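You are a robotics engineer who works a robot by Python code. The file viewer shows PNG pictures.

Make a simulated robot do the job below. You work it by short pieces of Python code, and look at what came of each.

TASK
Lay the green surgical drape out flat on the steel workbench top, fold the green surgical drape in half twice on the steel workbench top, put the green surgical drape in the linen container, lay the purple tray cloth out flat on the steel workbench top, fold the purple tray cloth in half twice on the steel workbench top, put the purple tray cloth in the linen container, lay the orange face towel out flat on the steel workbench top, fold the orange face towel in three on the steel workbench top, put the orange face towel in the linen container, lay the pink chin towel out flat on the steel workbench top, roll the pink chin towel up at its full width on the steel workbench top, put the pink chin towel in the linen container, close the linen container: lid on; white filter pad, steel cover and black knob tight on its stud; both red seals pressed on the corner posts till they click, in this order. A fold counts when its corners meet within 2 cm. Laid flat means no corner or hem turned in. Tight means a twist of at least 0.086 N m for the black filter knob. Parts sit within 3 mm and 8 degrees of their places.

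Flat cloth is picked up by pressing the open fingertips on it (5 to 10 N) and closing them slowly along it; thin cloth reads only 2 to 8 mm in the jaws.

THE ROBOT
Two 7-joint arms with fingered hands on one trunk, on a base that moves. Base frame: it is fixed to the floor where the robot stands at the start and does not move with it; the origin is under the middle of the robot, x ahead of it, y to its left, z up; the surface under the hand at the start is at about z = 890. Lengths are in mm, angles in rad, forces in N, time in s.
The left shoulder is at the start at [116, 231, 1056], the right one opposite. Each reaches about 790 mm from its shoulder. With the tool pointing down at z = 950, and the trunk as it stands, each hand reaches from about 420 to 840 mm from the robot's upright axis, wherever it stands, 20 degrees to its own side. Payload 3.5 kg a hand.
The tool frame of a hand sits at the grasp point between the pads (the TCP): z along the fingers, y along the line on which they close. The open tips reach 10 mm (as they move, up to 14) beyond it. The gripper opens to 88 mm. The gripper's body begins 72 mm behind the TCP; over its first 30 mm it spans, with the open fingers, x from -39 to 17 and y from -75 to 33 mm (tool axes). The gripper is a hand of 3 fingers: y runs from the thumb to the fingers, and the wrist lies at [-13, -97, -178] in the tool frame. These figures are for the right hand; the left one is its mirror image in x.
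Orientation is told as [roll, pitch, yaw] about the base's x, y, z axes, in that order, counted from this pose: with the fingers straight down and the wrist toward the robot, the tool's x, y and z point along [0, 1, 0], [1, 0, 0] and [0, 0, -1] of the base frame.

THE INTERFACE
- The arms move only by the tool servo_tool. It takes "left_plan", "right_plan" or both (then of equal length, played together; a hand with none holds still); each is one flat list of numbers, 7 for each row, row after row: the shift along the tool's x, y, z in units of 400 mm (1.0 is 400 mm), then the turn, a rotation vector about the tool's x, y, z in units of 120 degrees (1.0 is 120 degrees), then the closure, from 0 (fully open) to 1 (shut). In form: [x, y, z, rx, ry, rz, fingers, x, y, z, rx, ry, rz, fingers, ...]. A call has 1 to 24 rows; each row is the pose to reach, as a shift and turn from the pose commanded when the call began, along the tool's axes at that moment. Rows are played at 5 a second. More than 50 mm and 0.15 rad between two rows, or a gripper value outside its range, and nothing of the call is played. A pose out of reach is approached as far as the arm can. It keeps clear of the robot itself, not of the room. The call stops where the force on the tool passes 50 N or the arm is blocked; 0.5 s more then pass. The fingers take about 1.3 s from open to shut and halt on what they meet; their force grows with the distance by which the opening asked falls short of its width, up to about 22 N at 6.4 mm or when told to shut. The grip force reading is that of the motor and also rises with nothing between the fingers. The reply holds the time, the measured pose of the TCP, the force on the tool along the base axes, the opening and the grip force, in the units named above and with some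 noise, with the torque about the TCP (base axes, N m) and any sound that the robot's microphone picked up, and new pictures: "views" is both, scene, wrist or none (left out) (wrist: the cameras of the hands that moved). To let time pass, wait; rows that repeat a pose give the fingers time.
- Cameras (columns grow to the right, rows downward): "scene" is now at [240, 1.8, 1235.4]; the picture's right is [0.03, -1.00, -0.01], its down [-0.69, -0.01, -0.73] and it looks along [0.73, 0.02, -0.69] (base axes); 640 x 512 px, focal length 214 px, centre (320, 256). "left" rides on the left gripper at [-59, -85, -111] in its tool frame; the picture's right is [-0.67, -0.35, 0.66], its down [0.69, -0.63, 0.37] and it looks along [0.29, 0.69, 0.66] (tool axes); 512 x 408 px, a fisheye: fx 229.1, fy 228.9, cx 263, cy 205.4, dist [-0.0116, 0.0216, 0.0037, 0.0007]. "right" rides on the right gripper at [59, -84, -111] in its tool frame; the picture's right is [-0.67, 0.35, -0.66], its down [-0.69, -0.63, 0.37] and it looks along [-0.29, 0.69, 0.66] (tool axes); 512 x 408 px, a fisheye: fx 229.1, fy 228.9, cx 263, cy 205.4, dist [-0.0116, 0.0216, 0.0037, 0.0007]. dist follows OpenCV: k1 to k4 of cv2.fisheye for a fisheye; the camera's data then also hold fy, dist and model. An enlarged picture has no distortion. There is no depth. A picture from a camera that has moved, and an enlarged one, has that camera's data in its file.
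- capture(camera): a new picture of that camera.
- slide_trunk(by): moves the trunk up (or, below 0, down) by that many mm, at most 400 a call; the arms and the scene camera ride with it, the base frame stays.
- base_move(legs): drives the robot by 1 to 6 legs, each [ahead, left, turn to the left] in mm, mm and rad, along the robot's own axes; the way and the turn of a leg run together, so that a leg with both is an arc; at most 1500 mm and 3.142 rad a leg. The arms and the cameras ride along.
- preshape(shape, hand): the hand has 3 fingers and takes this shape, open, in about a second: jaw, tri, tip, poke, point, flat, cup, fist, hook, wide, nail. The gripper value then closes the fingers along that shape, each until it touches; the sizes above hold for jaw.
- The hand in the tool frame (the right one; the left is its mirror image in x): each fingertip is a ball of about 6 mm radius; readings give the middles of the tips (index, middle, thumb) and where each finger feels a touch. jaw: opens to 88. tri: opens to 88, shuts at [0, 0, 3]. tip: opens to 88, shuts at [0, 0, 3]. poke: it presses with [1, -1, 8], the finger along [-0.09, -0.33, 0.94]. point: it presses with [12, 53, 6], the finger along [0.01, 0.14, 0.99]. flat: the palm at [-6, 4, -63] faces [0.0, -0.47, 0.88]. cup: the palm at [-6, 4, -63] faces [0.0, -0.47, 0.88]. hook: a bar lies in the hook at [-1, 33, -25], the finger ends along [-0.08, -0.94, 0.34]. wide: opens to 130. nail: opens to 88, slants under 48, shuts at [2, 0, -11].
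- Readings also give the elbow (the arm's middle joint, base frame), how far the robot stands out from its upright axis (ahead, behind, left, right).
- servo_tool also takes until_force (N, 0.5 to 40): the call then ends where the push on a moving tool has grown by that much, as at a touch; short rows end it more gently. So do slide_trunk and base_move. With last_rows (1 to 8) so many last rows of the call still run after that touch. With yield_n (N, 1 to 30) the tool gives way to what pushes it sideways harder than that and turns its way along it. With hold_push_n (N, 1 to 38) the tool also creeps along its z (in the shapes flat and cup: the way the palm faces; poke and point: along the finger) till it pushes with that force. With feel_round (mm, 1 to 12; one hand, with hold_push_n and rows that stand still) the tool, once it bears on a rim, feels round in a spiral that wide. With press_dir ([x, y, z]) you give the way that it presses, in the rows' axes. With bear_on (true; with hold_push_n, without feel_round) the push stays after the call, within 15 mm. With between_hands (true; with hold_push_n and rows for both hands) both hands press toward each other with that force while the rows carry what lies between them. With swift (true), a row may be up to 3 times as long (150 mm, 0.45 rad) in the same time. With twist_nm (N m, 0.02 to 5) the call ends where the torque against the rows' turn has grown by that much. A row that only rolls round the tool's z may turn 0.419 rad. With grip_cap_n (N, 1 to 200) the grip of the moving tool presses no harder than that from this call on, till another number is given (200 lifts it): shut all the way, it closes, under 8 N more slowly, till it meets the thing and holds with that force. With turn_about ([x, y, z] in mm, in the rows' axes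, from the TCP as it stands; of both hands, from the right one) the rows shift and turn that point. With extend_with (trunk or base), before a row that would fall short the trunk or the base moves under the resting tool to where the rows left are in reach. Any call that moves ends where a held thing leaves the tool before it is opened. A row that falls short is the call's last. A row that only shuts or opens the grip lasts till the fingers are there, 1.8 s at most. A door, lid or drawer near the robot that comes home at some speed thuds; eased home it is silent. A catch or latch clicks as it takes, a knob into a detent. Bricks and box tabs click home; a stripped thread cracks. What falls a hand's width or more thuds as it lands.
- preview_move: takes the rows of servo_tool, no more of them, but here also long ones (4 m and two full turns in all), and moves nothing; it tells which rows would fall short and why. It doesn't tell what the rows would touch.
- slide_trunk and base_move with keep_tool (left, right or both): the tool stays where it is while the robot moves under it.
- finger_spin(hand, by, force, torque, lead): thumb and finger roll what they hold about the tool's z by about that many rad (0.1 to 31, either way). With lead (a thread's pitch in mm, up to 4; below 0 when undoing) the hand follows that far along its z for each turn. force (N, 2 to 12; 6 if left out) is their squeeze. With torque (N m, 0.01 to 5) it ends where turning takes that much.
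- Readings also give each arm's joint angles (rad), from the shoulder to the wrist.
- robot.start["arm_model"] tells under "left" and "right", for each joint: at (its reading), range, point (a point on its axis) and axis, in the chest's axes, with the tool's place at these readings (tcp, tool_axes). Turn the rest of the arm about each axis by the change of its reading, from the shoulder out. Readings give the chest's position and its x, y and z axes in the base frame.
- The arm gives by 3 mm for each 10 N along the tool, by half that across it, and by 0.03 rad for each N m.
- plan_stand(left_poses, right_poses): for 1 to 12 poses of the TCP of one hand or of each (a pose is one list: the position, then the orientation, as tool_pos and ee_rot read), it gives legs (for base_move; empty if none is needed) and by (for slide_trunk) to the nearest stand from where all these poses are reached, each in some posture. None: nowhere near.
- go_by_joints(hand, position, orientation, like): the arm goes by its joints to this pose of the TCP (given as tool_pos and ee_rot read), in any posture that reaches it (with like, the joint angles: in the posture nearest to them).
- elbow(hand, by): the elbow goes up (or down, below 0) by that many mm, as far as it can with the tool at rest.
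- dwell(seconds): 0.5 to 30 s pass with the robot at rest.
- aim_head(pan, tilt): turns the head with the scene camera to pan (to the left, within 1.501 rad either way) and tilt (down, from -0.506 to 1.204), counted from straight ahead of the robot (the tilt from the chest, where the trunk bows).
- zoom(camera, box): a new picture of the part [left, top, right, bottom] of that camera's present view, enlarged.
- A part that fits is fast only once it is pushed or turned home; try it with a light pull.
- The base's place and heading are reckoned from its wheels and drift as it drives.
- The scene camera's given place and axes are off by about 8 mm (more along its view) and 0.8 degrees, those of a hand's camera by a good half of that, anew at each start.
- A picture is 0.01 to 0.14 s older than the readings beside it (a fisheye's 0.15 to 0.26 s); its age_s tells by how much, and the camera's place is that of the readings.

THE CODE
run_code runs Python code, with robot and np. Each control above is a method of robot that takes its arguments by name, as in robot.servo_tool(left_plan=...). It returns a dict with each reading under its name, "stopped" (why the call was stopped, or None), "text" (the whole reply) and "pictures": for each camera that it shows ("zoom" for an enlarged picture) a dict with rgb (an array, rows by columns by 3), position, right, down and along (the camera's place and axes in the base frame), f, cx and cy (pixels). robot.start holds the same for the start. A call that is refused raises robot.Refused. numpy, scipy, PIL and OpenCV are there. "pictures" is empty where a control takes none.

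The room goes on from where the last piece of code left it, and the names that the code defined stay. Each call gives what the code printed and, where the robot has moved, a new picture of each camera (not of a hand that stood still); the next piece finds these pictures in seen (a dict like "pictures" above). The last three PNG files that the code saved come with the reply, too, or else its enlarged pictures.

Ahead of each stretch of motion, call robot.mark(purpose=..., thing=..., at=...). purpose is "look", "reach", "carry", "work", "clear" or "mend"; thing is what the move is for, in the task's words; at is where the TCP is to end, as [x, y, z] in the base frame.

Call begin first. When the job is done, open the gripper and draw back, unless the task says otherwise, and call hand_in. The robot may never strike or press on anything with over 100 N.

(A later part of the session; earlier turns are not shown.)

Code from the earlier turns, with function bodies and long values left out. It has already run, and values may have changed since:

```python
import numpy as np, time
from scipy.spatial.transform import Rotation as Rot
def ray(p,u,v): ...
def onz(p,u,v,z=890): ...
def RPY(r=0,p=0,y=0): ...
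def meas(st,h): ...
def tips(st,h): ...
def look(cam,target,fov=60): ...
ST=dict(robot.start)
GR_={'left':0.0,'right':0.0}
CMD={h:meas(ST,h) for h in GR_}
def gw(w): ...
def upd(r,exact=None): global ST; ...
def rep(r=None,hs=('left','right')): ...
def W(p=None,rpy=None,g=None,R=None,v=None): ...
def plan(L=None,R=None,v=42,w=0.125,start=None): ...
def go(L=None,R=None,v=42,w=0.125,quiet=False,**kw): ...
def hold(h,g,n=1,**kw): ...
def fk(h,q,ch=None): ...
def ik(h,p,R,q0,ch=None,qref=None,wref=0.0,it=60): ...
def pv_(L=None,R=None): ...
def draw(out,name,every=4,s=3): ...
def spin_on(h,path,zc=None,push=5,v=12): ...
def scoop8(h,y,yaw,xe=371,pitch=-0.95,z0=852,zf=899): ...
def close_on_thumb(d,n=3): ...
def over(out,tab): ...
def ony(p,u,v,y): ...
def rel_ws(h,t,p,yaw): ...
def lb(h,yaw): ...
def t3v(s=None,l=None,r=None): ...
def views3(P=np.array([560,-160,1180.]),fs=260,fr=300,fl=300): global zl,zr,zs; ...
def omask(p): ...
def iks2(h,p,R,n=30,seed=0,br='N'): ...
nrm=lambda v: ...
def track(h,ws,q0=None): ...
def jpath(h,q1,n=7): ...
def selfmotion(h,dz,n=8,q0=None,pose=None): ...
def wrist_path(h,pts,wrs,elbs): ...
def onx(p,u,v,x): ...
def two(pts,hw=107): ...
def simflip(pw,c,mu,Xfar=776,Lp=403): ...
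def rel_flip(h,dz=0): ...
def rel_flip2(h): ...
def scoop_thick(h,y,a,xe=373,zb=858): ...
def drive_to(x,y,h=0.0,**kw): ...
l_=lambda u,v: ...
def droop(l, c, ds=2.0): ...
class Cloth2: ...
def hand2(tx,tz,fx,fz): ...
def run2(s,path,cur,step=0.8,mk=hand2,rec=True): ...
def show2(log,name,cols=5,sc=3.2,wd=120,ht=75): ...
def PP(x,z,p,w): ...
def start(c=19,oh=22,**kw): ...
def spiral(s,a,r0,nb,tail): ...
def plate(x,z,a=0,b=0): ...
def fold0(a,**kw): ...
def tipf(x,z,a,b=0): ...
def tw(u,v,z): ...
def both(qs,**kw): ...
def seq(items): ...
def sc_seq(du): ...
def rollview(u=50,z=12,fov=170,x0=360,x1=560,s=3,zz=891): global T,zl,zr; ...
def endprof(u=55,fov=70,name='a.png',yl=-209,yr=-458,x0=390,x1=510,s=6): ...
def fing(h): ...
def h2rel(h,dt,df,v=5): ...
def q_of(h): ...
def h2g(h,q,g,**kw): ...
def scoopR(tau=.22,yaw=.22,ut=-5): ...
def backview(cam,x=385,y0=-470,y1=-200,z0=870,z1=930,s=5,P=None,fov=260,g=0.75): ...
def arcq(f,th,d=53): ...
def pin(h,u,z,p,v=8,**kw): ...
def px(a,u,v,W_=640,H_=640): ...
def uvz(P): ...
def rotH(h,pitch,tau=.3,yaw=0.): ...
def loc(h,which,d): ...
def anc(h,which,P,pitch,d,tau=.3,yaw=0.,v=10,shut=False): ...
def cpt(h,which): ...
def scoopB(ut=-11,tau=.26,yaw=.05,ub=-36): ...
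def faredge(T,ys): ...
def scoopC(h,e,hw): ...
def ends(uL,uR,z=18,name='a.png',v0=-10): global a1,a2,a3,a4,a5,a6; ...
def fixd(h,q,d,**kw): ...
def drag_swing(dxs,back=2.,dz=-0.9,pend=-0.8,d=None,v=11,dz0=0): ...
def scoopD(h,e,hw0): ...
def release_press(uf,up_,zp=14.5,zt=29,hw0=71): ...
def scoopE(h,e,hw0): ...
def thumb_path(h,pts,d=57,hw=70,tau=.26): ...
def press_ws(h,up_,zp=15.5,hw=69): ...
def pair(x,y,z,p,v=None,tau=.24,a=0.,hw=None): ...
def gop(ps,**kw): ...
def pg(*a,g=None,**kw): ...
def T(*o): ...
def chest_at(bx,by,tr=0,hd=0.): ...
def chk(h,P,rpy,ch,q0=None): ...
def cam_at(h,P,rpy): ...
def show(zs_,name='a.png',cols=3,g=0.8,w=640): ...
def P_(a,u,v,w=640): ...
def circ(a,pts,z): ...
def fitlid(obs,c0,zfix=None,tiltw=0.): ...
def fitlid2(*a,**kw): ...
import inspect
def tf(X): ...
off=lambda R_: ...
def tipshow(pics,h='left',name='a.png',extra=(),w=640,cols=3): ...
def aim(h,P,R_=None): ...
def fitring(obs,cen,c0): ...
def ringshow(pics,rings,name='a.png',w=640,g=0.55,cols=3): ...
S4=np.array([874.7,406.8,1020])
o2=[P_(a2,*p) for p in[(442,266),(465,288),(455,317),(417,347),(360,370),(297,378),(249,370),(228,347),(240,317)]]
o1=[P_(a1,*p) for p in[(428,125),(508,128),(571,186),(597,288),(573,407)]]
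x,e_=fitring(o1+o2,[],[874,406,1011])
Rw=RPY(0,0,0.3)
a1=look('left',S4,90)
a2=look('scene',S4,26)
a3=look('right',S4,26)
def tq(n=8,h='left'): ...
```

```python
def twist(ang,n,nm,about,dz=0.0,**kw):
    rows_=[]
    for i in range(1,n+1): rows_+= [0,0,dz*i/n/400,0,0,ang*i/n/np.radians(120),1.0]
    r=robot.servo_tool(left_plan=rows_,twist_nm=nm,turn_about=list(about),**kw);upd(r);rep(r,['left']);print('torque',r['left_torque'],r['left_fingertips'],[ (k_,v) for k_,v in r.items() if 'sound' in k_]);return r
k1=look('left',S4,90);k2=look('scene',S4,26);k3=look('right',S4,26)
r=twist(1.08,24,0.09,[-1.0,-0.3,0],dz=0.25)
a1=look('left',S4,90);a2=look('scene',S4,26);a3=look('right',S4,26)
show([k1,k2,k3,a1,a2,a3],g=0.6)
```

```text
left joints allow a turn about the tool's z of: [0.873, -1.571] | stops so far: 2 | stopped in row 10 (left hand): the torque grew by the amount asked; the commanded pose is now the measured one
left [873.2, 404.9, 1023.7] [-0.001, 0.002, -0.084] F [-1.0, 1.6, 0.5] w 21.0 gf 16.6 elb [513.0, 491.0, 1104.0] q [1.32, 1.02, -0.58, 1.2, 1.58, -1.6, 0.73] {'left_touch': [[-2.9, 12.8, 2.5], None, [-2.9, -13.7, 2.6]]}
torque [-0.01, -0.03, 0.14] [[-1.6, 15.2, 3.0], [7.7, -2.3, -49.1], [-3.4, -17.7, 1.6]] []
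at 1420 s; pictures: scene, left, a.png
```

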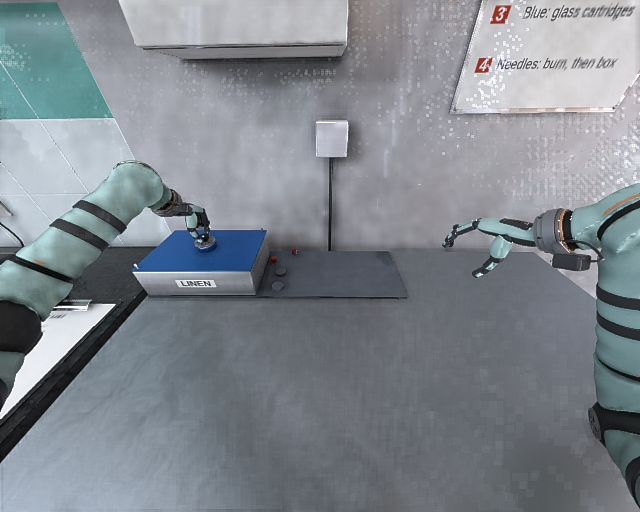

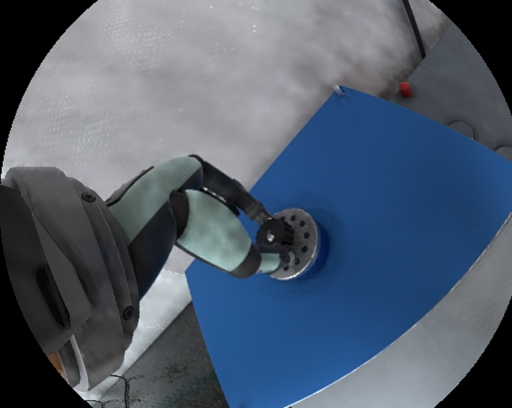

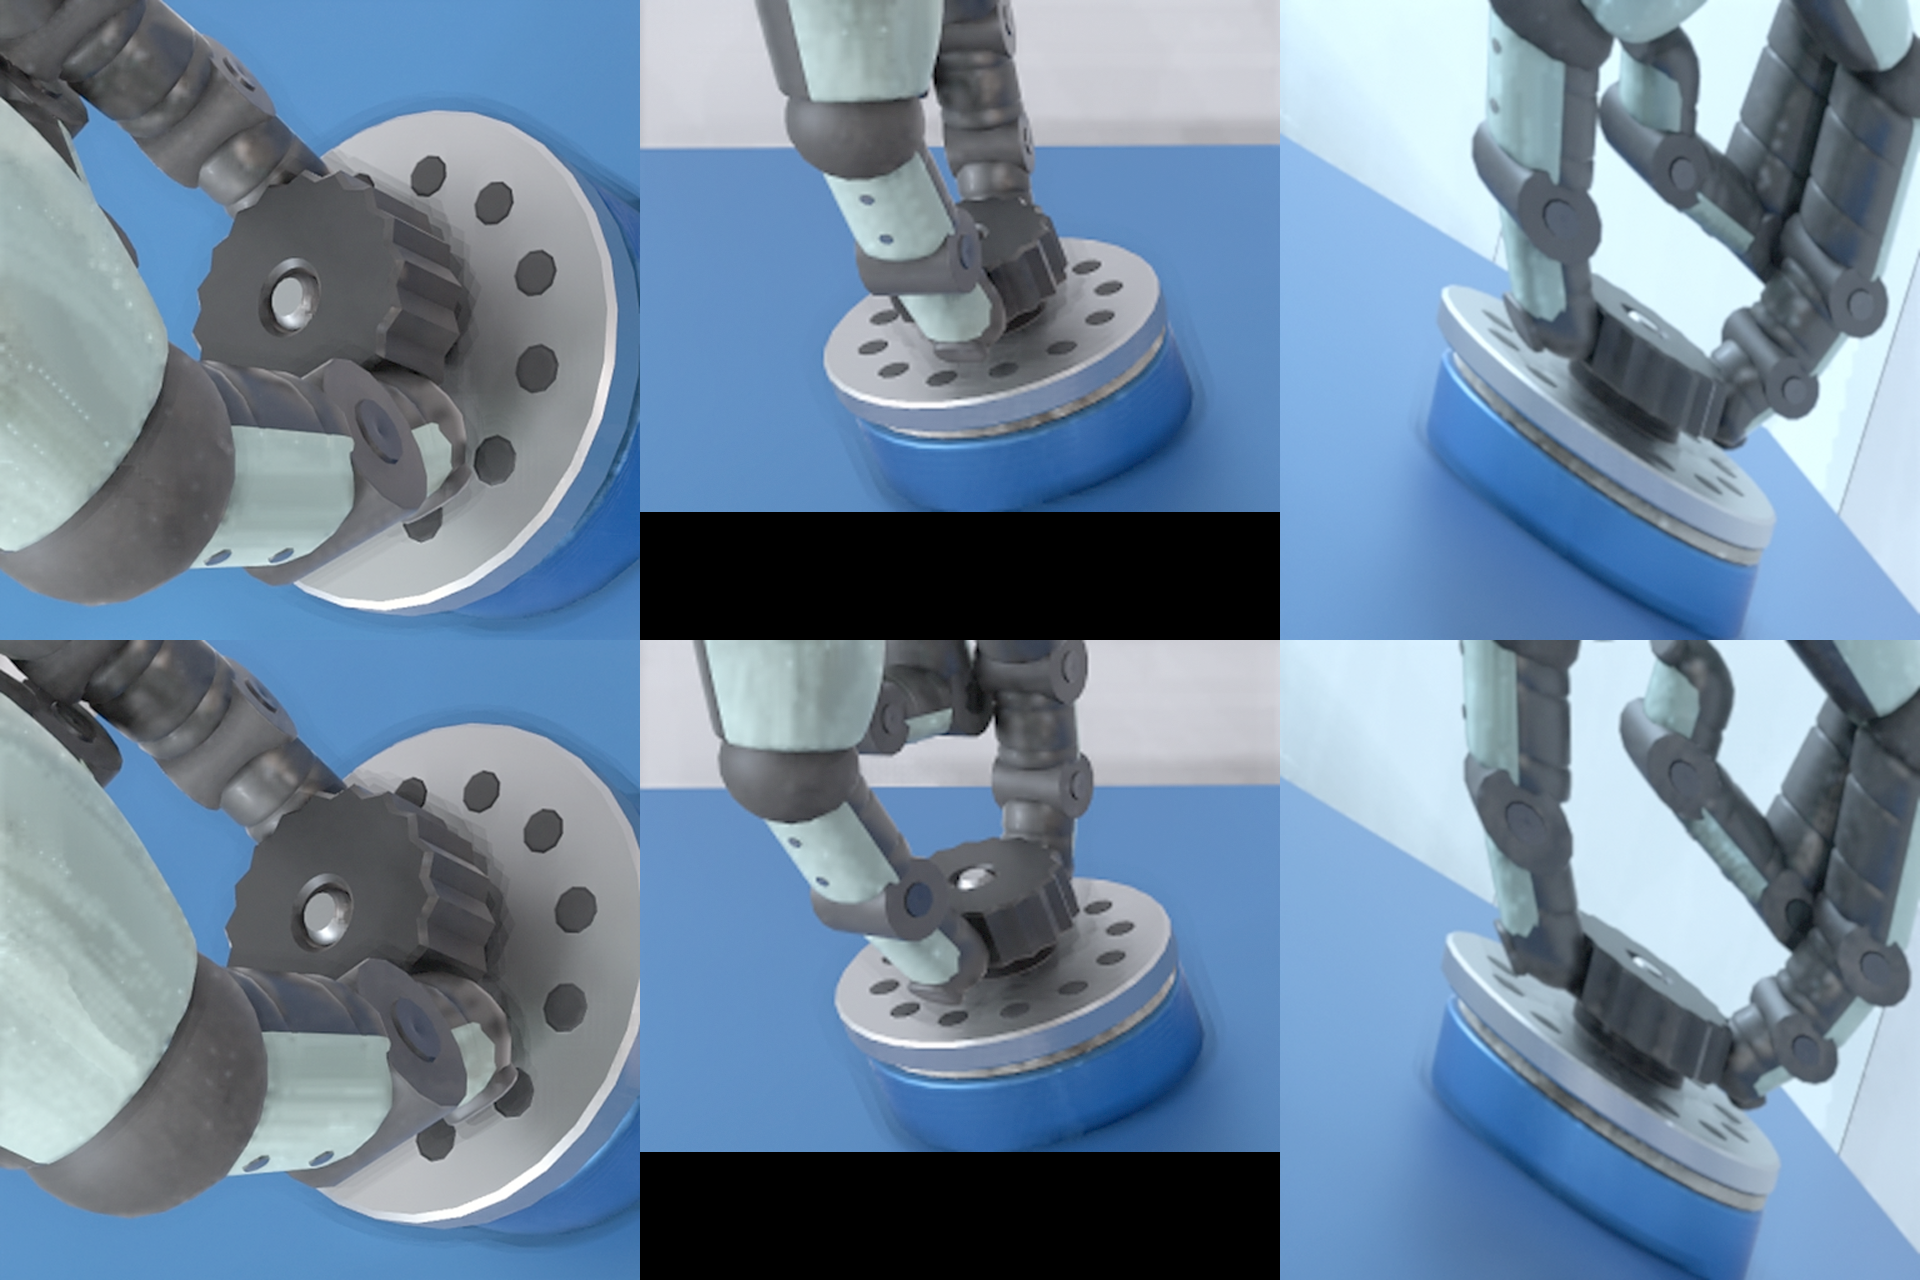

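```python
for i in range(3):
    r=upd(robot.dwell(seconds=0.5));print(r['left_torque'],r['left_force'],r.get('left_mean force'),r['left_ee_rot'],r['right_torque'])
```

```text
[-0.02, 0.07, 0.18] [-1.5, 0.8, 0.1] [-1.72, 0.71, -0.44] [-0.001, 0.0, -0.084] [0.01, 0.02, 0.02]
[0.0, 0.0, 0.15] [-1.4, 0.1, 0.1] [-1.31, 0.68, -0.38] [-0.001, 0.0, -0.084] [-0.02, 0.0, 0.04]
[0.01, 0.0, 0.17] [-1.5, 0.8, 0.4] [-1.31, 0.38, -0.37] [-0.001, 0.0, -0.084] [-0.01, 0.01, -0.02]
at 1421 s; pictures: scene
```

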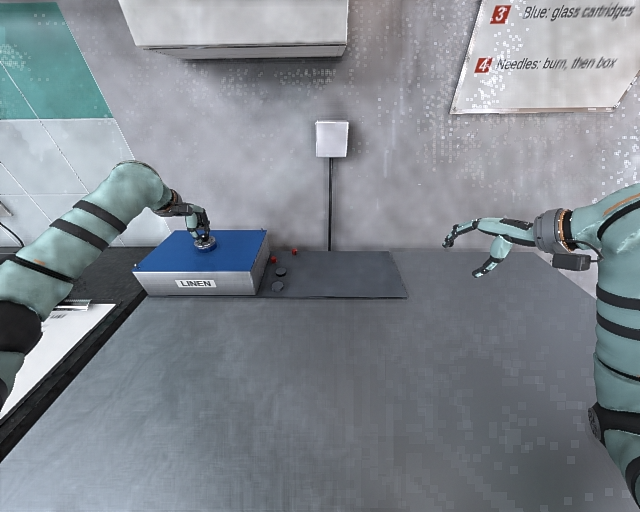

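```python
w1=look('right',[980,60,900],150);w2=look('scene',[980,60,910],110);w3=look('left',[965,240,960],110);w4=look('right',[980,60,1110],120);w5=look('scene',[980,60,1110],90);w6=look('right',[965,200,930],70)
show([w1,w2,w3,w4,w5,w6],g=0.7)
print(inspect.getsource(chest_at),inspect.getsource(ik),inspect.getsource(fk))
```

```text
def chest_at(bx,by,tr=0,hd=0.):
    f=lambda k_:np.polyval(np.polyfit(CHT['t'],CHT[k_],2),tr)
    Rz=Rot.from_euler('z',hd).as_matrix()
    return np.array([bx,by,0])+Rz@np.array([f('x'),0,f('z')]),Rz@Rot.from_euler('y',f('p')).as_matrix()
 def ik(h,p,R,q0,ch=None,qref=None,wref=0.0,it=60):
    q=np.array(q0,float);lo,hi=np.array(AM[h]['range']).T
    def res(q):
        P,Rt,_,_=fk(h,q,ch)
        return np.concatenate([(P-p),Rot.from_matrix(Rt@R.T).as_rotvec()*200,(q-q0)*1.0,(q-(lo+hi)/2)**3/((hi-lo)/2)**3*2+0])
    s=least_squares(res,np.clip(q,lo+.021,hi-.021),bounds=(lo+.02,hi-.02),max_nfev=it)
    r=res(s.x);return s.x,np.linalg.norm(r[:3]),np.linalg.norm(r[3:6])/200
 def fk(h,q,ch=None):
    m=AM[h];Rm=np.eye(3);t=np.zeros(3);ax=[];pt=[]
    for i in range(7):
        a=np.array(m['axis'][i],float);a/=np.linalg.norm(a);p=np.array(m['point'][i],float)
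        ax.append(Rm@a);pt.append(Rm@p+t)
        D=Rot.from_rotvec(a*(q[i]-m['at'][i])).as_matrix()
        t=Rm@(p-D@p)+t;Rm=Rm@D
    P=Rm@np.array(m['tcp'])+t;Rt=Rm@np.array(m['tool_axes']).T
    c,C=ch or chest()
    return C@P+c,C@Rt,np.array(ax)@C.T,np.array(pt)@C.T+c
at 1421 s; pictures: a.png
```

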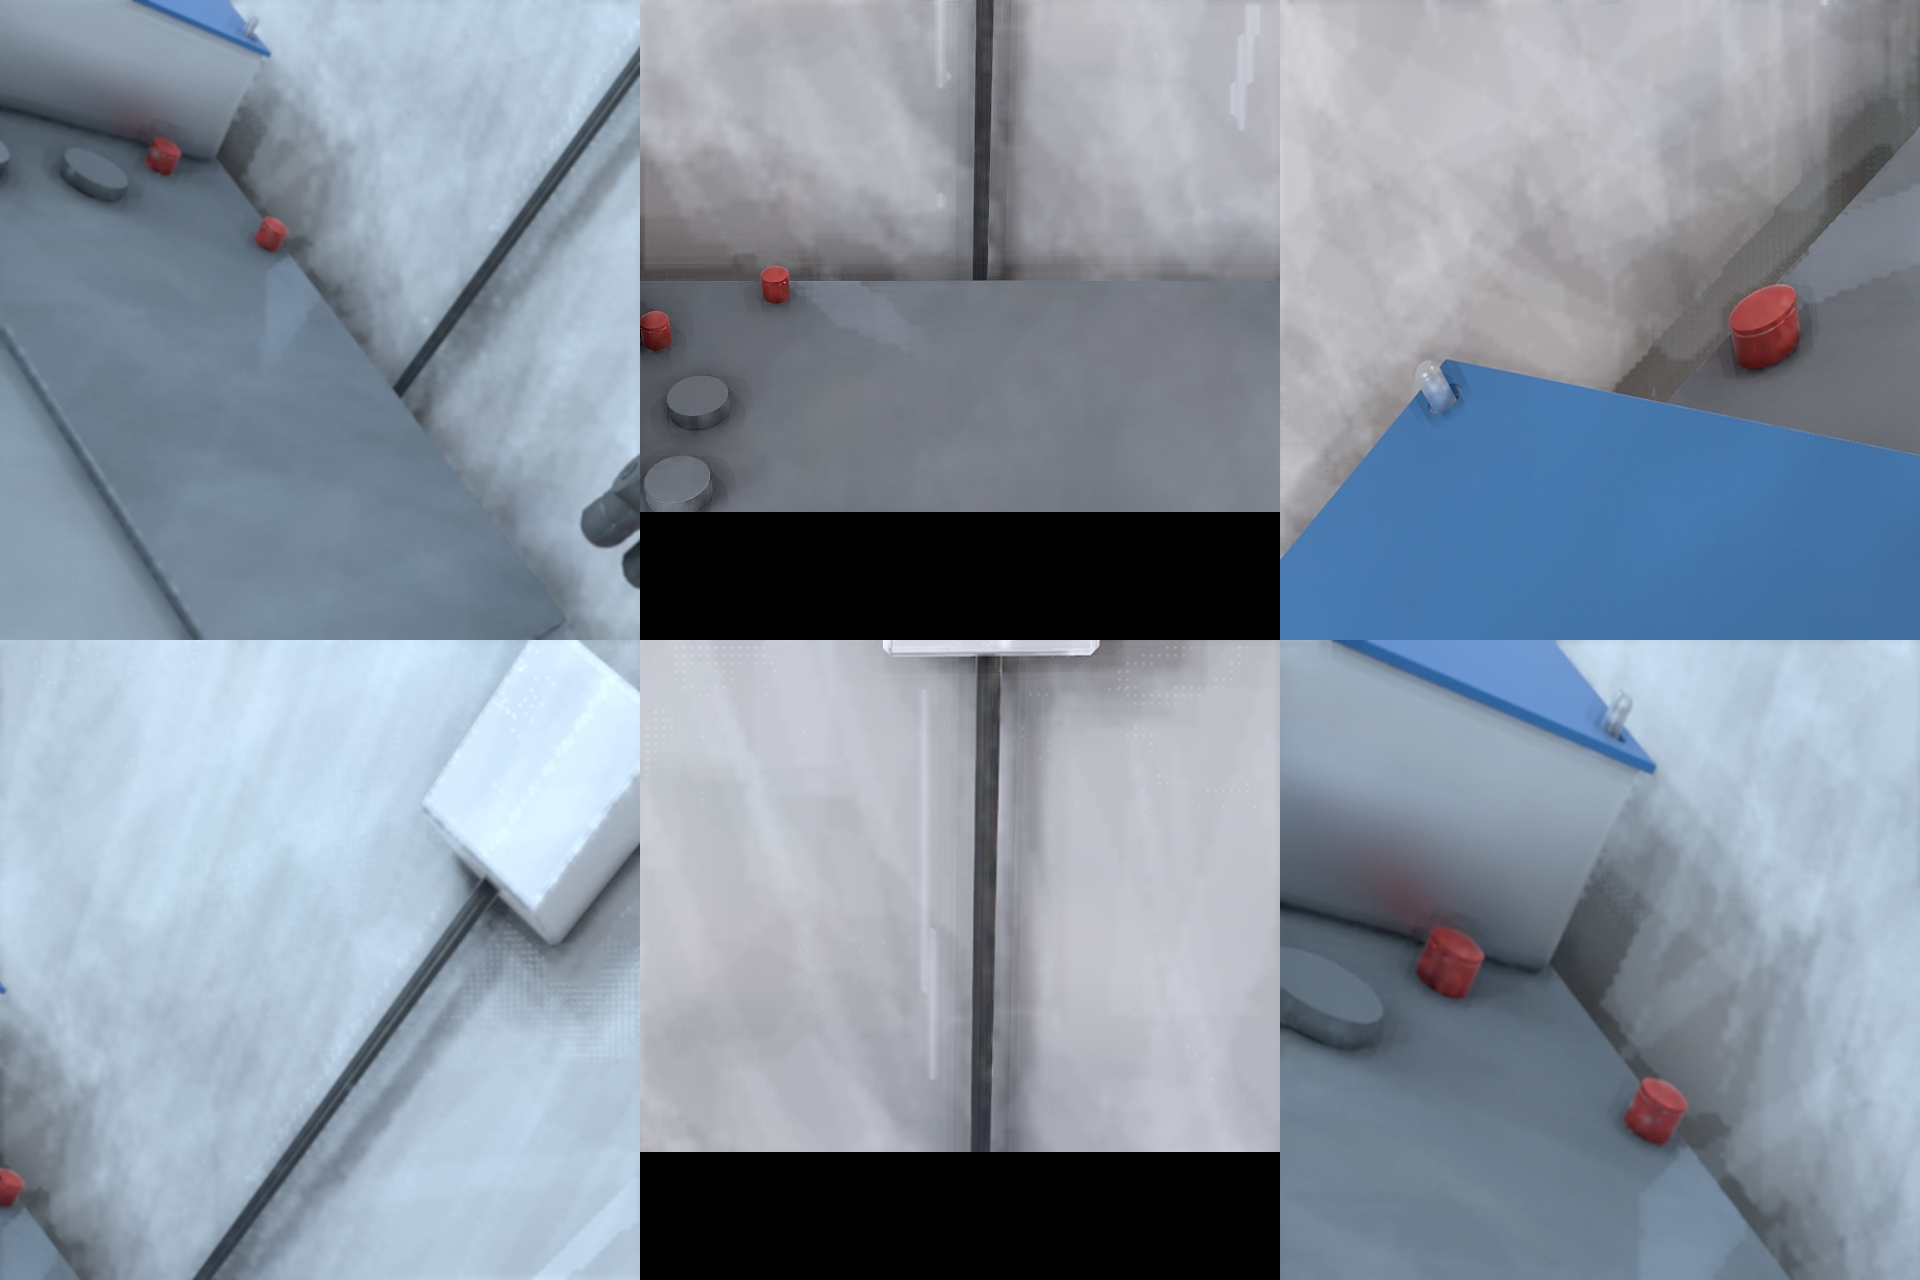

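```python
def rayplane(ob,pa,pb):
    o,d=ray(*ob);o1,d1=ray(*pa);_,d2=ray(*pb);n=np.cross(d1,d2);return o+d*((o1-o)@n)/(d@n)
for p_ in((402,385),(520,222),(634,62)): print(rayplane(P_(w1,*p_),P_(w2,340,275),P_(w2,344,10)))
for p_ in((487,246),(208,632)): print(rayplane(P_(w4,*p_),P_(w5,349,20),P_(w5,340,500)))
print('tray edge',onz(*P_(w2,300,281),899),onz(*P_(w2,100,281),899),onz(*P_(w1,330,303),899),onz(*P_(w6,480,600),899),onz(*P_(w3,600,180),899))
print('box corner at wall',rayplane(P_(w4,555,305),P_(w5,456,5),P_(w5,456,16)))
```

```text
[1008.    50.   888.6]
[1006.6   50.2 1030.6]
[1004.2   50.4 1139.2]
[1004.9   49.8 1199.2]
[1009.    50.1  956.7]
tray edge [975.8  74.6 899. ] [976.1 194.1 899. ] [983.3 116.8 899. ] [979.8 117.1 899. ] [973.8 111.  899. ]
box corner at wall [1014.5    8.4 1201.9]
at 1421 s; pictures: none, as the robot has not moved
```

```python
def RL_(yaw,lean=0,pitch=0): return RPY(0,0,yaw)@Rot.from_rotvec([0,lean,0]).as_matrix()@Rot.from_rotvec([pitch,0,0]).as_matrix()
print('wrist offset with lean .25',RL_(0,0.25)@np.array([13,-97,-178]),RL_(0,0)@np.array([13,-97,-178]))
def hb2(p,R,w):
    ch=[[((0,-6-w/2,3),7.5),((0,-13-w/2,-15),9),((0,-30-w/5,-46),10),((0,-26,-65),15)],[((0,6+w/2,3),6.5),((0,14+w/2,-9),8),((-2,26+w/3,-30),9),((-5,22,-70),9)],
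        [((12,22,-70),9),((12,20,-35),9),((9,0,-25),8),((7,-3,-42),7)],[((3,18,-74),18),((8,-35,-105),22)],[((13,-52,-125),40),((13,-97,-178),48)],[((-62,-92,-118),24),((-30,-85,-140),10)]]
    o=[]
    for c in ch:
        for (a,ra),(b,rb) in zip(c[:-1],c[1:]):
            for t in np.linspace(0,1,7): o.append([*(p+R@(np.array(a)*(1-t)+np.array(b)*t)),ra*(1-t)+rb*t])
    return np.array(o)
def clr(p,R,w):
    b=hb2(np.array(p,float),R,w);P=b[:,:3];d=lambda lo,hi:(np.linalg.norm(np.maximum(np.maximum(np.array(lo)-P,P-np.array(hi)),0),axis=1)-b[:,3]).min().round(1)
    return dict(box=d([772,253.5,890],[974,554,987]),wall=d([1010,-500,800],[1100,900,1500]),post=d([954,256,987],[970,272,1003]),knob=d([846,378,987],[901,432,1028]))
q0=ST['left_joint angles']
for nm,P in (('A',[919,232.4,912]),('B',[961.3,169.8,912]),('FR',[962,264,999]),('NL',[783,542,999])):
    for lean in (0,0.25,0.4):
        for yaw in (0.2,0,-0.25,-0.5,-0.8):
            R_=RL_(yaw,lean);q,e_,a_=ik('left',np.array(P,float),R_,q0)
            if e_<0.5: print(nm,lean,yaw,q.round(2).tolist(),fk('left',q)[3][3].round(),clr(P,R_,30))
```

```text
wrist offset with lean .25 [-97.  -31.4 175.7] [-97.  13. 178.]
A 0 0.2 [1.42, 0.54, -0.84, 0.94, 1.13, -1.48, 1.26] [ 569.  360. 1063.] {'box': np.float64(-4.0), 'wall': np.float64(46.3), 'post': np.float64(6.8), 'knob': np.float64(103.5)}
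A 0 0 [1.39, 0.57, -0.8, 0.95, 1.19, -1.38, 0.99] [ 566.  372. 1060.] {'box': np.float64(-0.9), 'wall': np.float64(46.0), 'post': np.float64(8.7), 'knob': np.float64(92.5)}
A 0 -0.25 [1.38, 0.58, -0.75, 0.91, 1.31, -1.3, 0.62] [ 564.  377. 1058.] {'box': np.float64(-0.3), 'wall': np.float64(47.6), 'post': np.float64(12.1), 'knob': np.float64(75.8)}
A 0 -0.5 [1.38, 0.55, -0.65, 0.8, 1.45, -1.29, 0.21] [ 566.  370. 1059.] {'box': np.float64(-6.4), 'wall': np.float64(51.4), 'post': np.float64(16.5), 'knob': np.float64(59.0)}
A 0 -0.8 [1.46, 0.46, -0.49, 0.5, 1.6, -1.38, -0.29] [ 575.  340. 1077.] {'box': np.float64(-13.3), 'wall': np.float64(58.1), 'post': np.float64(18.2), 'knob': np.float64(43.1)}
A 0.25 0.2 [1.52, 0.43, -0.95, 0.77, 1.08, -1.59, 1.23] [ 577.  318. 1079.] {'box': np.float64(5.2), 'wall': np.float64(44.9), 'post': np.float64(19.0), 'knob': np.float64(134.1)}
A 0.25 0 [1.46, 0.5, -0.92, 0.89, 1.09, -1.5, 1.03] [ 573.  344. 1071.] {'box': np.float64(9.1), 'wall': np.float64(46.0), 'post': np.float64(23.3), 'knob': np.float64(124.1)}
A 0.25 -0.25 [1.41, 0.56, -0.87, 0.97, 1.14, -1.37, 0.73] [ 568.  366. 1064.] {'box': np.float64(7.7), 'wall': np.float64(49.4), 'post': np.float64(28.7), 'knob': np.float64(110.4)}
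A 0.25 -0.5 [1.38, 0.59, -0.81, 0.99, 1.24, -1.27, 0.38] [ 563.  379. 1058.] {'box': np.float64(1.9), 'wall': np.float64(54.9), 'post': np.float64(33.9), 'knob': np.float64(92.0)}
A 0.25 -0.8 [1.35, 0.58, -0.69, 0.91, 1.42, -1.25, -0.1] [ 562.  380. 1052.] {'box': np.float64(-6.8), 'wall': np.float64(63.6), 'post': np.float64(38.8), 'knob': np.float64(67.7)}
A 0.4 0.2 [1.58, 0.33, -1.02, 0.61, 1.05, -1.61, 1.18] [ 578.  285. 1087.] {'box': np.float64(9.3), 'wall': np.float64(44.0), 'post': np.float64(27.5), 'knob': np.float64(144.9)}
A 0.4 0 [1.5, 0.44, -0.99, 0.83, 1.03, -1.56, 1.04] [ 576.  324. 1075.] {'box': np.float64(12.4), 'wall': np.float64(46.0), 'post': np.float64(32.3), 'knob': np.float64(142.4)}
A 0.4 -0.25 [1.43, 0.54, -0.94, 0.99, 1.04, -1.43, 0.78] [ 570.  357. 1065.] {'box': np.float64(7.3), 'wall': np.float64(50.5), 'post': np.float64(37.8), 'knob': np.float64(128.3)}
A 0.4 -0.5 [1.38, 0.6, -0.88, 1.06, 1.11, -1.29, 0.46] [ 563.  380. 1058.] {'box': np.float64(2.5), 'wall': np.float64(56.9), 'post': np.float64(42.8), 'knob': np.float64(110.6)}
A 0.4 -0.8 [1.33, 0.63, -0.79, 1.06, 1.27, -1.18, 0.0] [ 557.  394. 1049.] {'box': np.float64(-3.9), 'wall': np.float64(65.3), 'post': np.float64(48.1), 'knob': np.float64(83.5)}
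B 0.4 -0.5 [1.62, 0.25, -0.96, 0.38, 1.15, -1.03, 0.19] [ 577.  258. 1095.] {'box': np.float64(61.6), 'wall': np.float64(14.6), 'post': np.float64(72.8), 'knob': np.float64(170.5)}
B 0.4 -0.8 [1.56, 0.32, -0.82, 0.47, 1.3, -1.0, -0.25] [ 578.  285. 1086.] {'box': np.float64(45.0), 'wall': np.float64(23.0), 'post': np.float64(57.2), 'knob': np.float64(138.3)}
FR 0 0.2 [1.72, 0.42, -0.83, 0.34, 1.25, -1.34, 0.86] [ 582.  299. 1145.] {'box': np.float64(1.5), 'wall': np.float64(3.3), 'post': np.float64(5.1), 'knob': np.float64(107.4)}
FR 0 0 [1.7, 0.46, -0.77, 0.36, 1.32, -1.3, 0.6] [ 582.  311. 1143.] {'box': np.float64(1.5), 'wall': np.float64(3.0), 'post': np.float64(5.5), 'knob': np.float64(99.6)}
FR 0.25 -0.25 [1.68, 0.47, -0.82, 0.47, 1.26, -1.31, 0.37] [ 582.  316. 1135.] {'box': np.float64(1.6), 'wall': np.float64(6.4), 'post': np.float64(4.7), 'knob': np.float64(106.5)}
FR 0.25 -0.5 [1.65, 0.49, -0.72, 0.47, 1.37, -1.28, 0.02] [ 581.  327. 1132.] {'box': np.float64(1.6), 'wall': np.float64(11.9), 'post': np.float64(2.9), 'knob': np.float64(99.8)}
FR 0.4 -0.25 [1.67, 0.47, -0.9, 0.56, 1.16, -1.34, 0.45] [ 582.  316. 1130.] {'box': np.float64(1.7), 'wall': np.float64(7.5), 'post': np.float64(4.6), 'knob': np.float64(107.7)}
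FR 0.4 -0.5 [1.6, 0.54, -0.81, 0.68, 1.25, -1.28, 0.16] [ 579.  344. 1119.] {'box': np.float64(1.7), 'wall': np.float64(13.9), 'post': np.float64(2.8), 'knob': np.float64(101.9)}
FR 0.4 -0.8 [1.57, 0.55, -0.67, 0.64, 1.41, -1.26, -0.29] [ 577.  353. 1114.] {'box': np.float64(1.7), 'wall': np.float64(22.3), 'post': np.float64(2.3), 'knob': np.float64(93.9)}
NL 0 0.2 [0.96, 1.41, -0.49, 1.47, 1.63, -1.45, 0.89] [ 409.  577. 1112.] {'box': np.float64(2.5), 'wall': np.float64(182.3), 'post': np.float64(298.8), 'knob': np.float64(109.2)}
NL 0 0 [0.91, 1.37, -0.38, 1.4, 1.73, -1.45, 0.6] [ 410.  575. 1099.] {'box': np.float64(2.5), 'wall': np.float64(182.0), 'post': np.float64(292.2), 'knob': np.float64(102.3)}
NL 0 -0.25 [0.9, 1.28, -0.24, 1.29, 1.85, -1.56, 0.28] [ 422.  567. 1080.] {'box': np.float64(2.5), 'wall': np.float64(183.6), 'post': np.float64(285.1), 'knob': np.float64(94.2)}
NL 0 -0.5 [0.95, 1.19, -0.16, 1.15, 1.97, -1.73, 0.01] [ 441.  554. 1072.] {'box': np.float64(2.5), 'wall': np.float64(187.4), 'post': np.float64(279.7), 'knob': np.float64(87.6)}
NL 0 -0.8 [1.08, 1.11, -0.13, 0.92, 2.11, -1.97, -0.27] [ 469.  534. 1078.] {'box': np.float64(2.5), 'wall': np.float64(194.1), 'post': np.float64(276.2), 'knob': np.float64(82.7)}
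NL 0.25 0.2 [1.08, 1.4, -0.65, 1.54, 1.48, -1.59, 0.98] [ 423.  570. 1120.] {'box': np.float64(2.6), 'wall': np.float64(180.9), 'post': np.float64(284.6), 'knob': np.float64(97.2)}
NL 0.25 0 [1.0, 1.41, -0.55, 1.53, 1.53, -1.47, 0.7] [ 413.  575. 1115.] {'box': np.float64(2.6), 'wall': np.float64(182.0), 'post': np.float64(285.3), 'knob': np.float64(92.9)}
NL 0.25 -0.25 [0.9, 1.38, -0.4, 1.49, 1.65, -1.41, 0.34] [ 407.  577. 1101.] {'box': np.float64(2.6), 'wall': np.float64(185.4), 'post': np.float64(279.6), 'knob': np.float64(87.6)}
NL 0.25 -0.5 [0.84, 1.29, -0.22, 1.4, 1.77, -1.5, -0.0] [ 413.  572. 1077.] {'box': np.float64(2.6), 'wall': np.float64(190.9), 'post': np.float64(275.8), 'knob': np.float64(82.8)}
NL 0.25 -0.8 [0.88, 1.18, -0.08, 1.25, 1.94, -1.7, -0.34] [ 431.  558. 1060.] {'box': np.float64(2.6), 'wall': np.float64(199.6), 'post': np.float64(274.5), 'knob': np.float64(80.6)}
NL 0.4 0.2 [1.13, 1.37, -0.72, 1.57, 1.4, -1.69, 1.03] [ 433.  564. 1121.] {'box': np.float64(2.7), 'wall': np.float64(180.0), 'post': np.float64(271.2), 'knob': np.float64(86.8)}
NL 0.4 0 [1.04, 1.41, -0.63, 1.6, 1.41, -1.52, 0.76] [ 417.  573. 1118.] {'box': np.float64(2.7), 'wall': np.float64(182.0), 'post': np.float64(277.3), 'knob': np.float64(85.1)}
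NL 0.4 -0.25 [0.92, 1.43, -0.5, 1.59, 1.5, -1.36, 0.4] [ 402.  580. 1111.] {'box': np.float64(2.7), 'wall': np.float64(186.5), 'post': np.float64(276.4), 'knob': np.float64(82.8)}
NL 0.4 -0.5 [0.8, 1.36, -0.29, 1.53, 1.64, -1.35, 0.02] [ 398.  580. 1088.] {'box': np.float64(2.7), 'wall': np.float64(192.9), 'post': np.float64(273.5), 'knob': np.float64(80.3)}
NL 0.4 -0.8 [0.77, 1.21, -0.05, 1.41, 1.81, -1.54, -0.38] [ 411.  567. 1052.] {'box': np.float64(2.7), 'wall': np.float64(201.3), 'post': np.float64(273.6), 'knob': np.float64(79.6)}
at 1421 s; pictures: none, as the robot has not moved
```

```python
RB=RL_(-0.68,0.45);SB=np.array([961.0,169.6,914.8])
pinch=lambda C,R_:np.array(C,float)-R_@np.array([0,0,2.8])
tB=pinch([SB[0],SB[1],908.8],RB)
p0=CMD['left'][0].copy();GR_['left']=1.0
ws=[W(p0+[0,0,26],v=22),W([905,320,1055],R=RL_(-0.35,0.2)),W([945,200,1030],R=RL_(-0.6,0.42),g=gw(36)),W(tB+[-1,2,70],R=RB,g=gw(30)),W(tB+[0,0,24],R=RB,v=20)]
pl=plan(L=ws,v=12)['left'];print(min(min(clr(p,R_,88*(1-g))[k_] for k_ in('box','wall','post')) for p,R_,g in pl[4:]),pv_(L=ws+[W(tB)]),track('left',ws+[W(tB)])[-1])
robot.mark(purpose='clear',thing='black knob',at=(p0+[0,0,26]).round().tolist())
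r=hold('left',gw(46),3,grip_cap_n=200)
b1=look('left',S4,90);b2=look('scene',S4,26);b3=look('right',S4,26);show([b1,b2,b3],g=0.6)
```

```text
21.7 (True, 13, 'every row is in reach') ([1.55, 0.33, -0.9, 0.56, 1.15, -1.02, 0.03], np.float64(0.0), [578.0, 287.0, 1081.0])
left joints allow a turn about the tool's z of: [0.873, -1.571] | stops so far: 2
left [873.5, 403.5, 1023.4] [-0.002, 0.001, -0.092] F [-0.6, 0.7, -0.8] w 45.4 gf 0.0 elb [513.0, 491.0, 1104.0] q [1.32, 1.01, -0.58, 1.2, 1.58, -1.6, 0.72]
at 1423 s; pictures: scene, left, a.png
```

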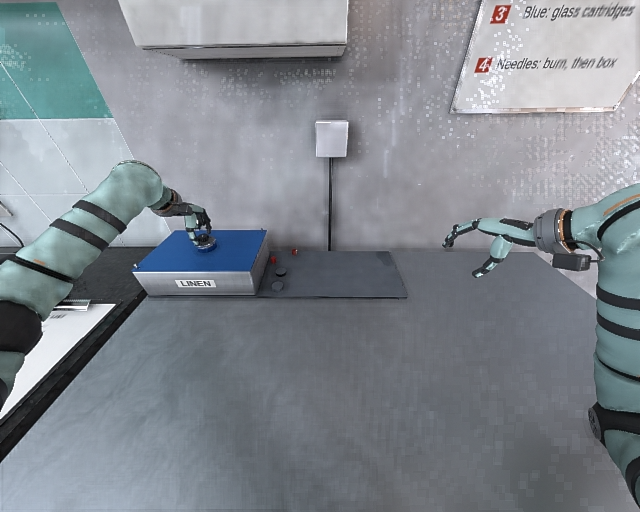

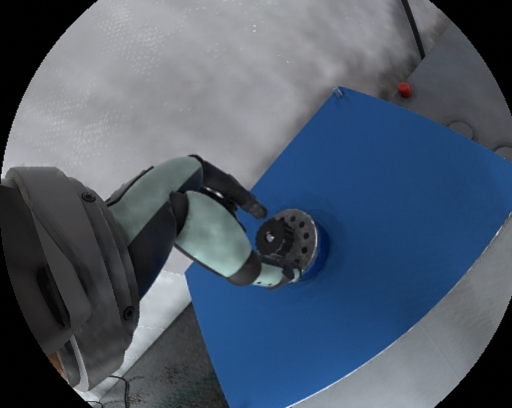

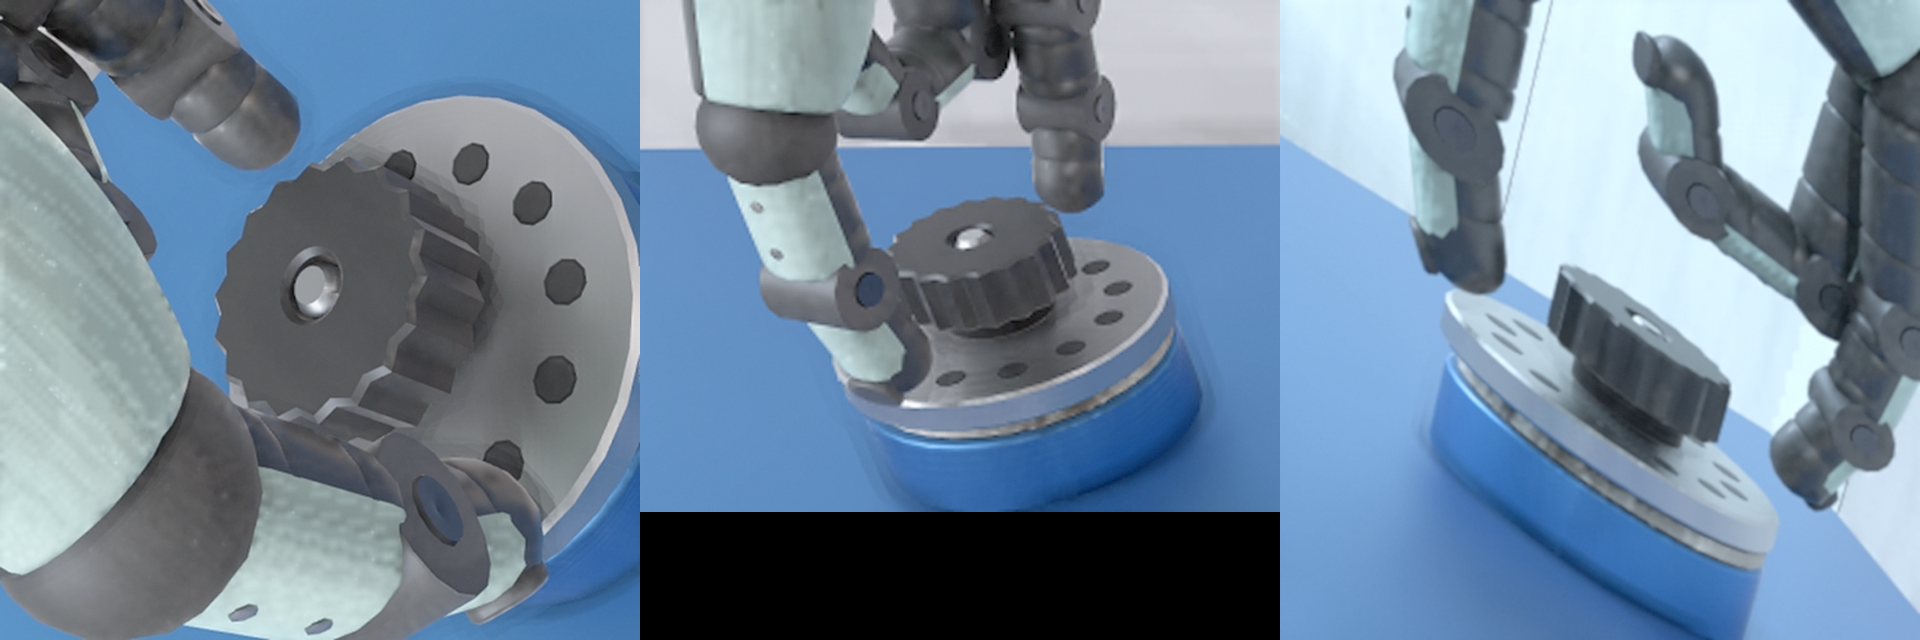

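```python
robot.mark(purpose='reach',thing='red seal',at=tB.round().tolist())
r=go(L=ws,v=34)
a1=look('left',SB+[0,0,4],80);a2=look('scene',SB+[0,0,8],36);a3=look('right',SB+[0,0,8],40)
tipshow([a1,a2,a3]);print(tips(ST,'left'),ST['left_fingertips'])
```

```text
left joints allow a turn about the tool's z of: [0.175, -1.047] | stops so far: 2
left [960.0, 169.8, 936.3] [0.454, 0.0, -0.682] F [1.5, -0.1, 1.0] w 30.1 gf 0.1 elb [578.0, 302.0, 1085.0] q [1.54, 0.37, -0.83, 0.67, 1.12, -1.14, 0.08] 
[[977.  157.9 933.9]
 [951.3 163.8 975.6]
 [944.  184.5 934.1]] [[0.3, 20.7, 2.8], [8.1, -3.0, -39.8], [0.2, -21.7, 2.6]]
at 1427 s; pictures: scene, left, a.png
```

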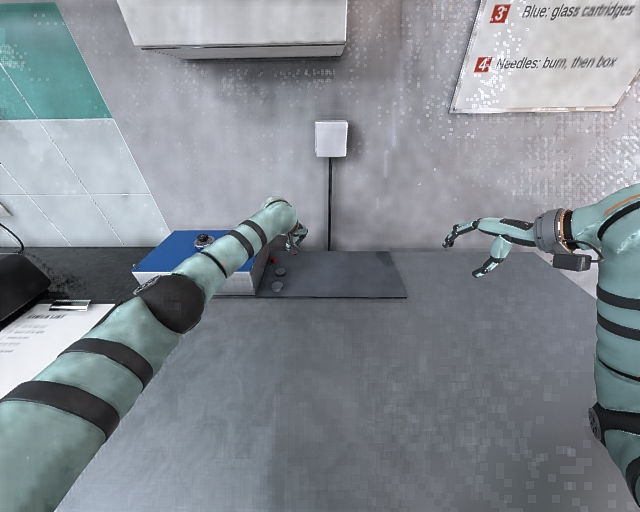

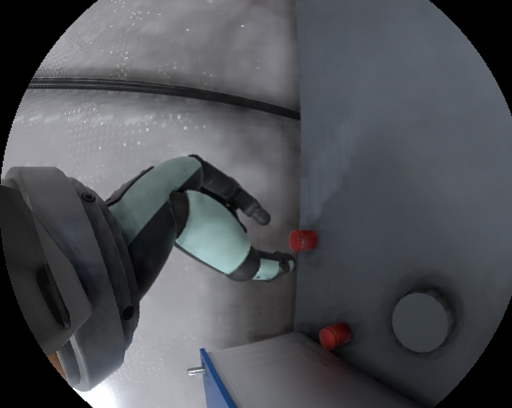

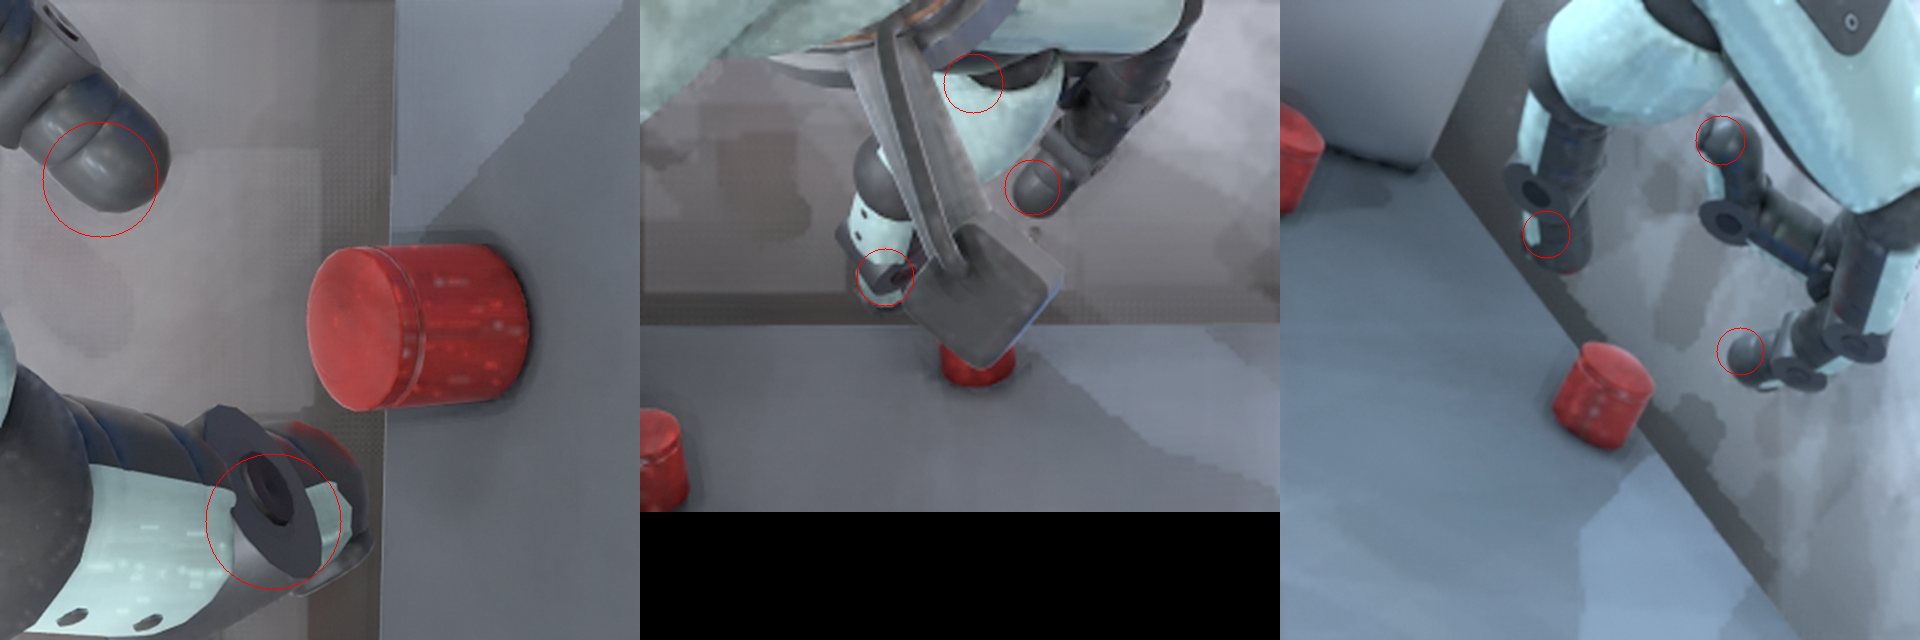

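```python
X,e_=T(P_(a1,355,327),P_(a3,337,366));print(X,e_,onz(*P_(a1,355,327),914.8))
SB=np.array([(X[0]+961.0)/2,(X[1]+169.6)/2,914.8])
tB=pinch([SB[0],SB[1],909.6],RB);print(tB)
r=go(L=[W(aim('left',tB),R=RB,g=gw(28))],v=7,until_force=3)
a1=look('left',SB+[0,0,-4],70);a2=look('scene',SB+[0,0,0],30);a3=look('right',SB+[0,0,0],32)
tipshow([a1,a2,a3]);print(tips(ST,'left'),ST['left_fingertips'])
```

```text
[962.4 171.6 914.3] [1.4, 1.4] [959.3 171.3 914.8]
[960.9 169.7 912.1]
left joints allow a turn about the tool's z of: [0.175, -1.047] | stops so far: 2
left [960.3, 169.5, 911.4] [0.454, 0.0, -0.682] F [0.4, -0.5, -0.2] w 29.2 gf 0.0 elb [578.0, 296.0, 1076.0] q [1.51, 0.35, -0.84, 0.64, 1.09, -1.08, 0.07] 
[[977.1 157.9 909.5]
 [950.  163.3 950.4]
 [944.7 183.9 908.8]] [[0.6, 20.4, 2.4], [7.0, -4.1, -40.0], [0.1, -21.2, 2.9]]
at 1428 s; pictures: scene, left, a.png
```

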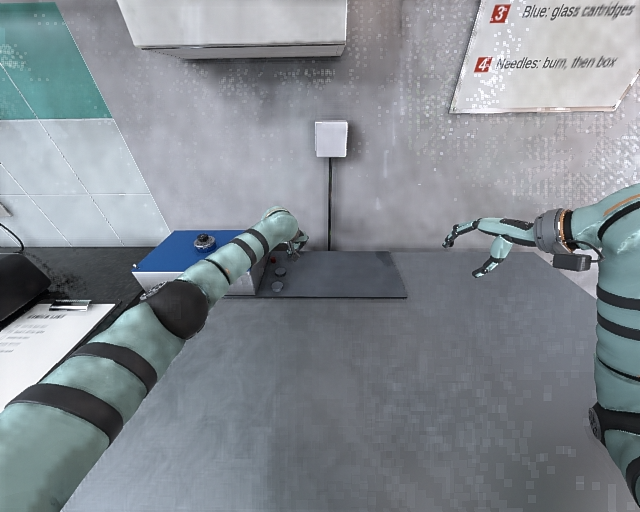

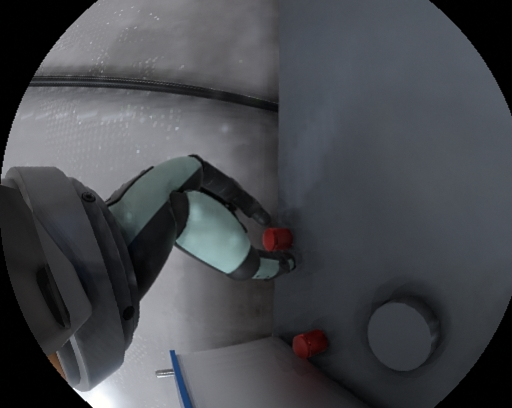

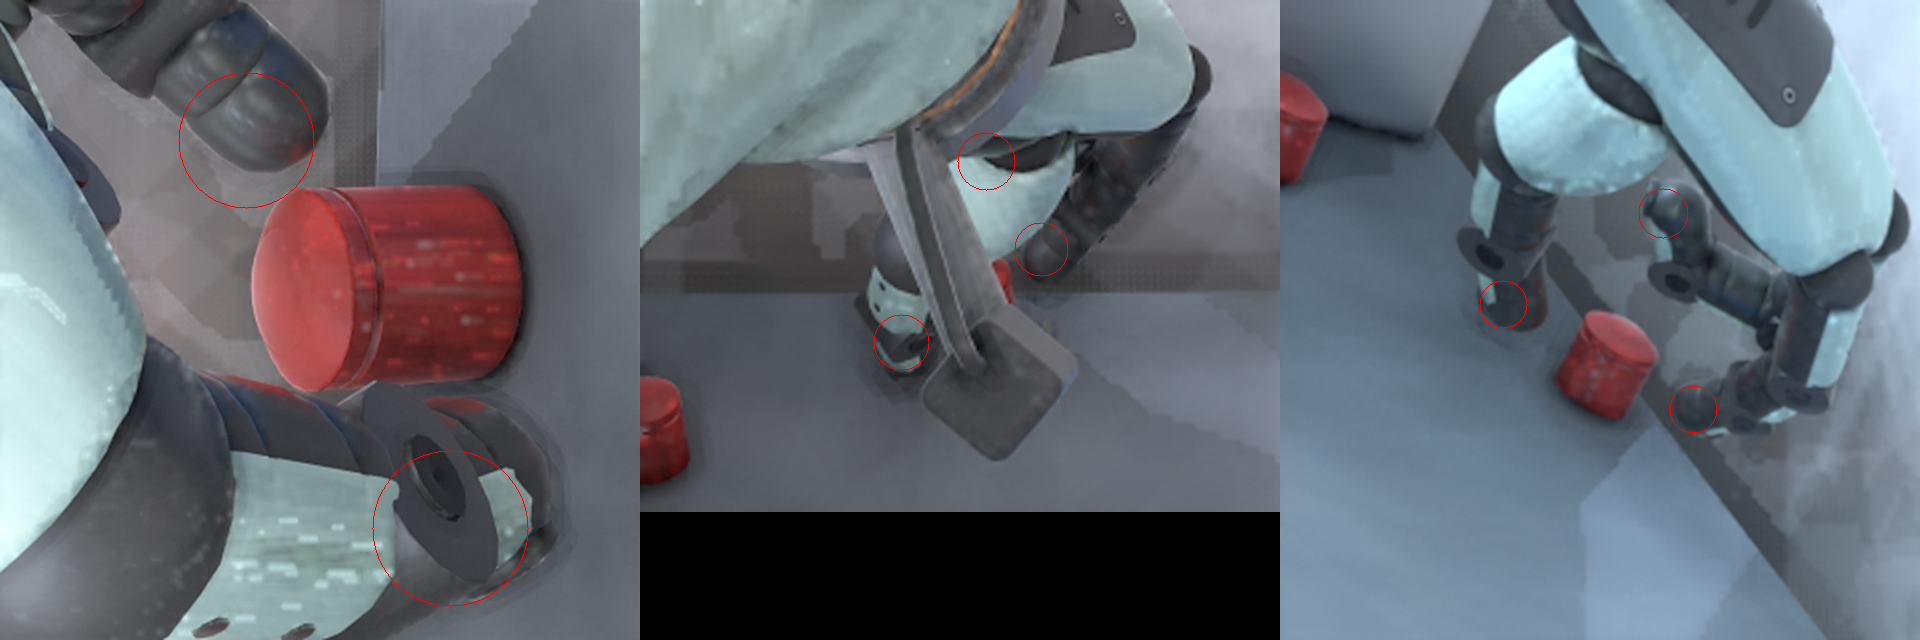

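```python
k1,k2,k3=a1,a2,a3
r=hold('left',1.0,1,grip_cap_n=7.5)
a1=look('left',SB+[0,0,-4],70);a2=look('scene',SB+[0,0,0],30);a3=look('right',SB+[0,0,0],32)
tipshow([a1,a2,a3]);print(tips(ST,'left'),ST['left_fingertips'])
```

```text
left joints allow a turn about the tool's z of: [0.175, -1.047] | stops so far: 2
left [960.8, 169.4, 911.7] [0.454, 0.0, -0.682] F [-0.2, 0.3, 0.6] w 10.6 gf 7.3 elb [577.0, 296.0, 1074.0] q [1.52, 0.35, -0.84, 0.64, 1.09, -1.08, 0.06] {'left_touch': [[-0.6, 6.0, 3.5], None, [-0.5, -8.6, 2.1]]}
[[968.6 163.3 908.8]
 [950.5 162.4 953.7]
 [951.4 177.9 909.4]] [[-1.1, 9.9, 2.7], [7.7, -3.6, -43.0], [-0.4, -12.7, 2.4]]
at 1430 s; pictures: scene, left, a.png
```

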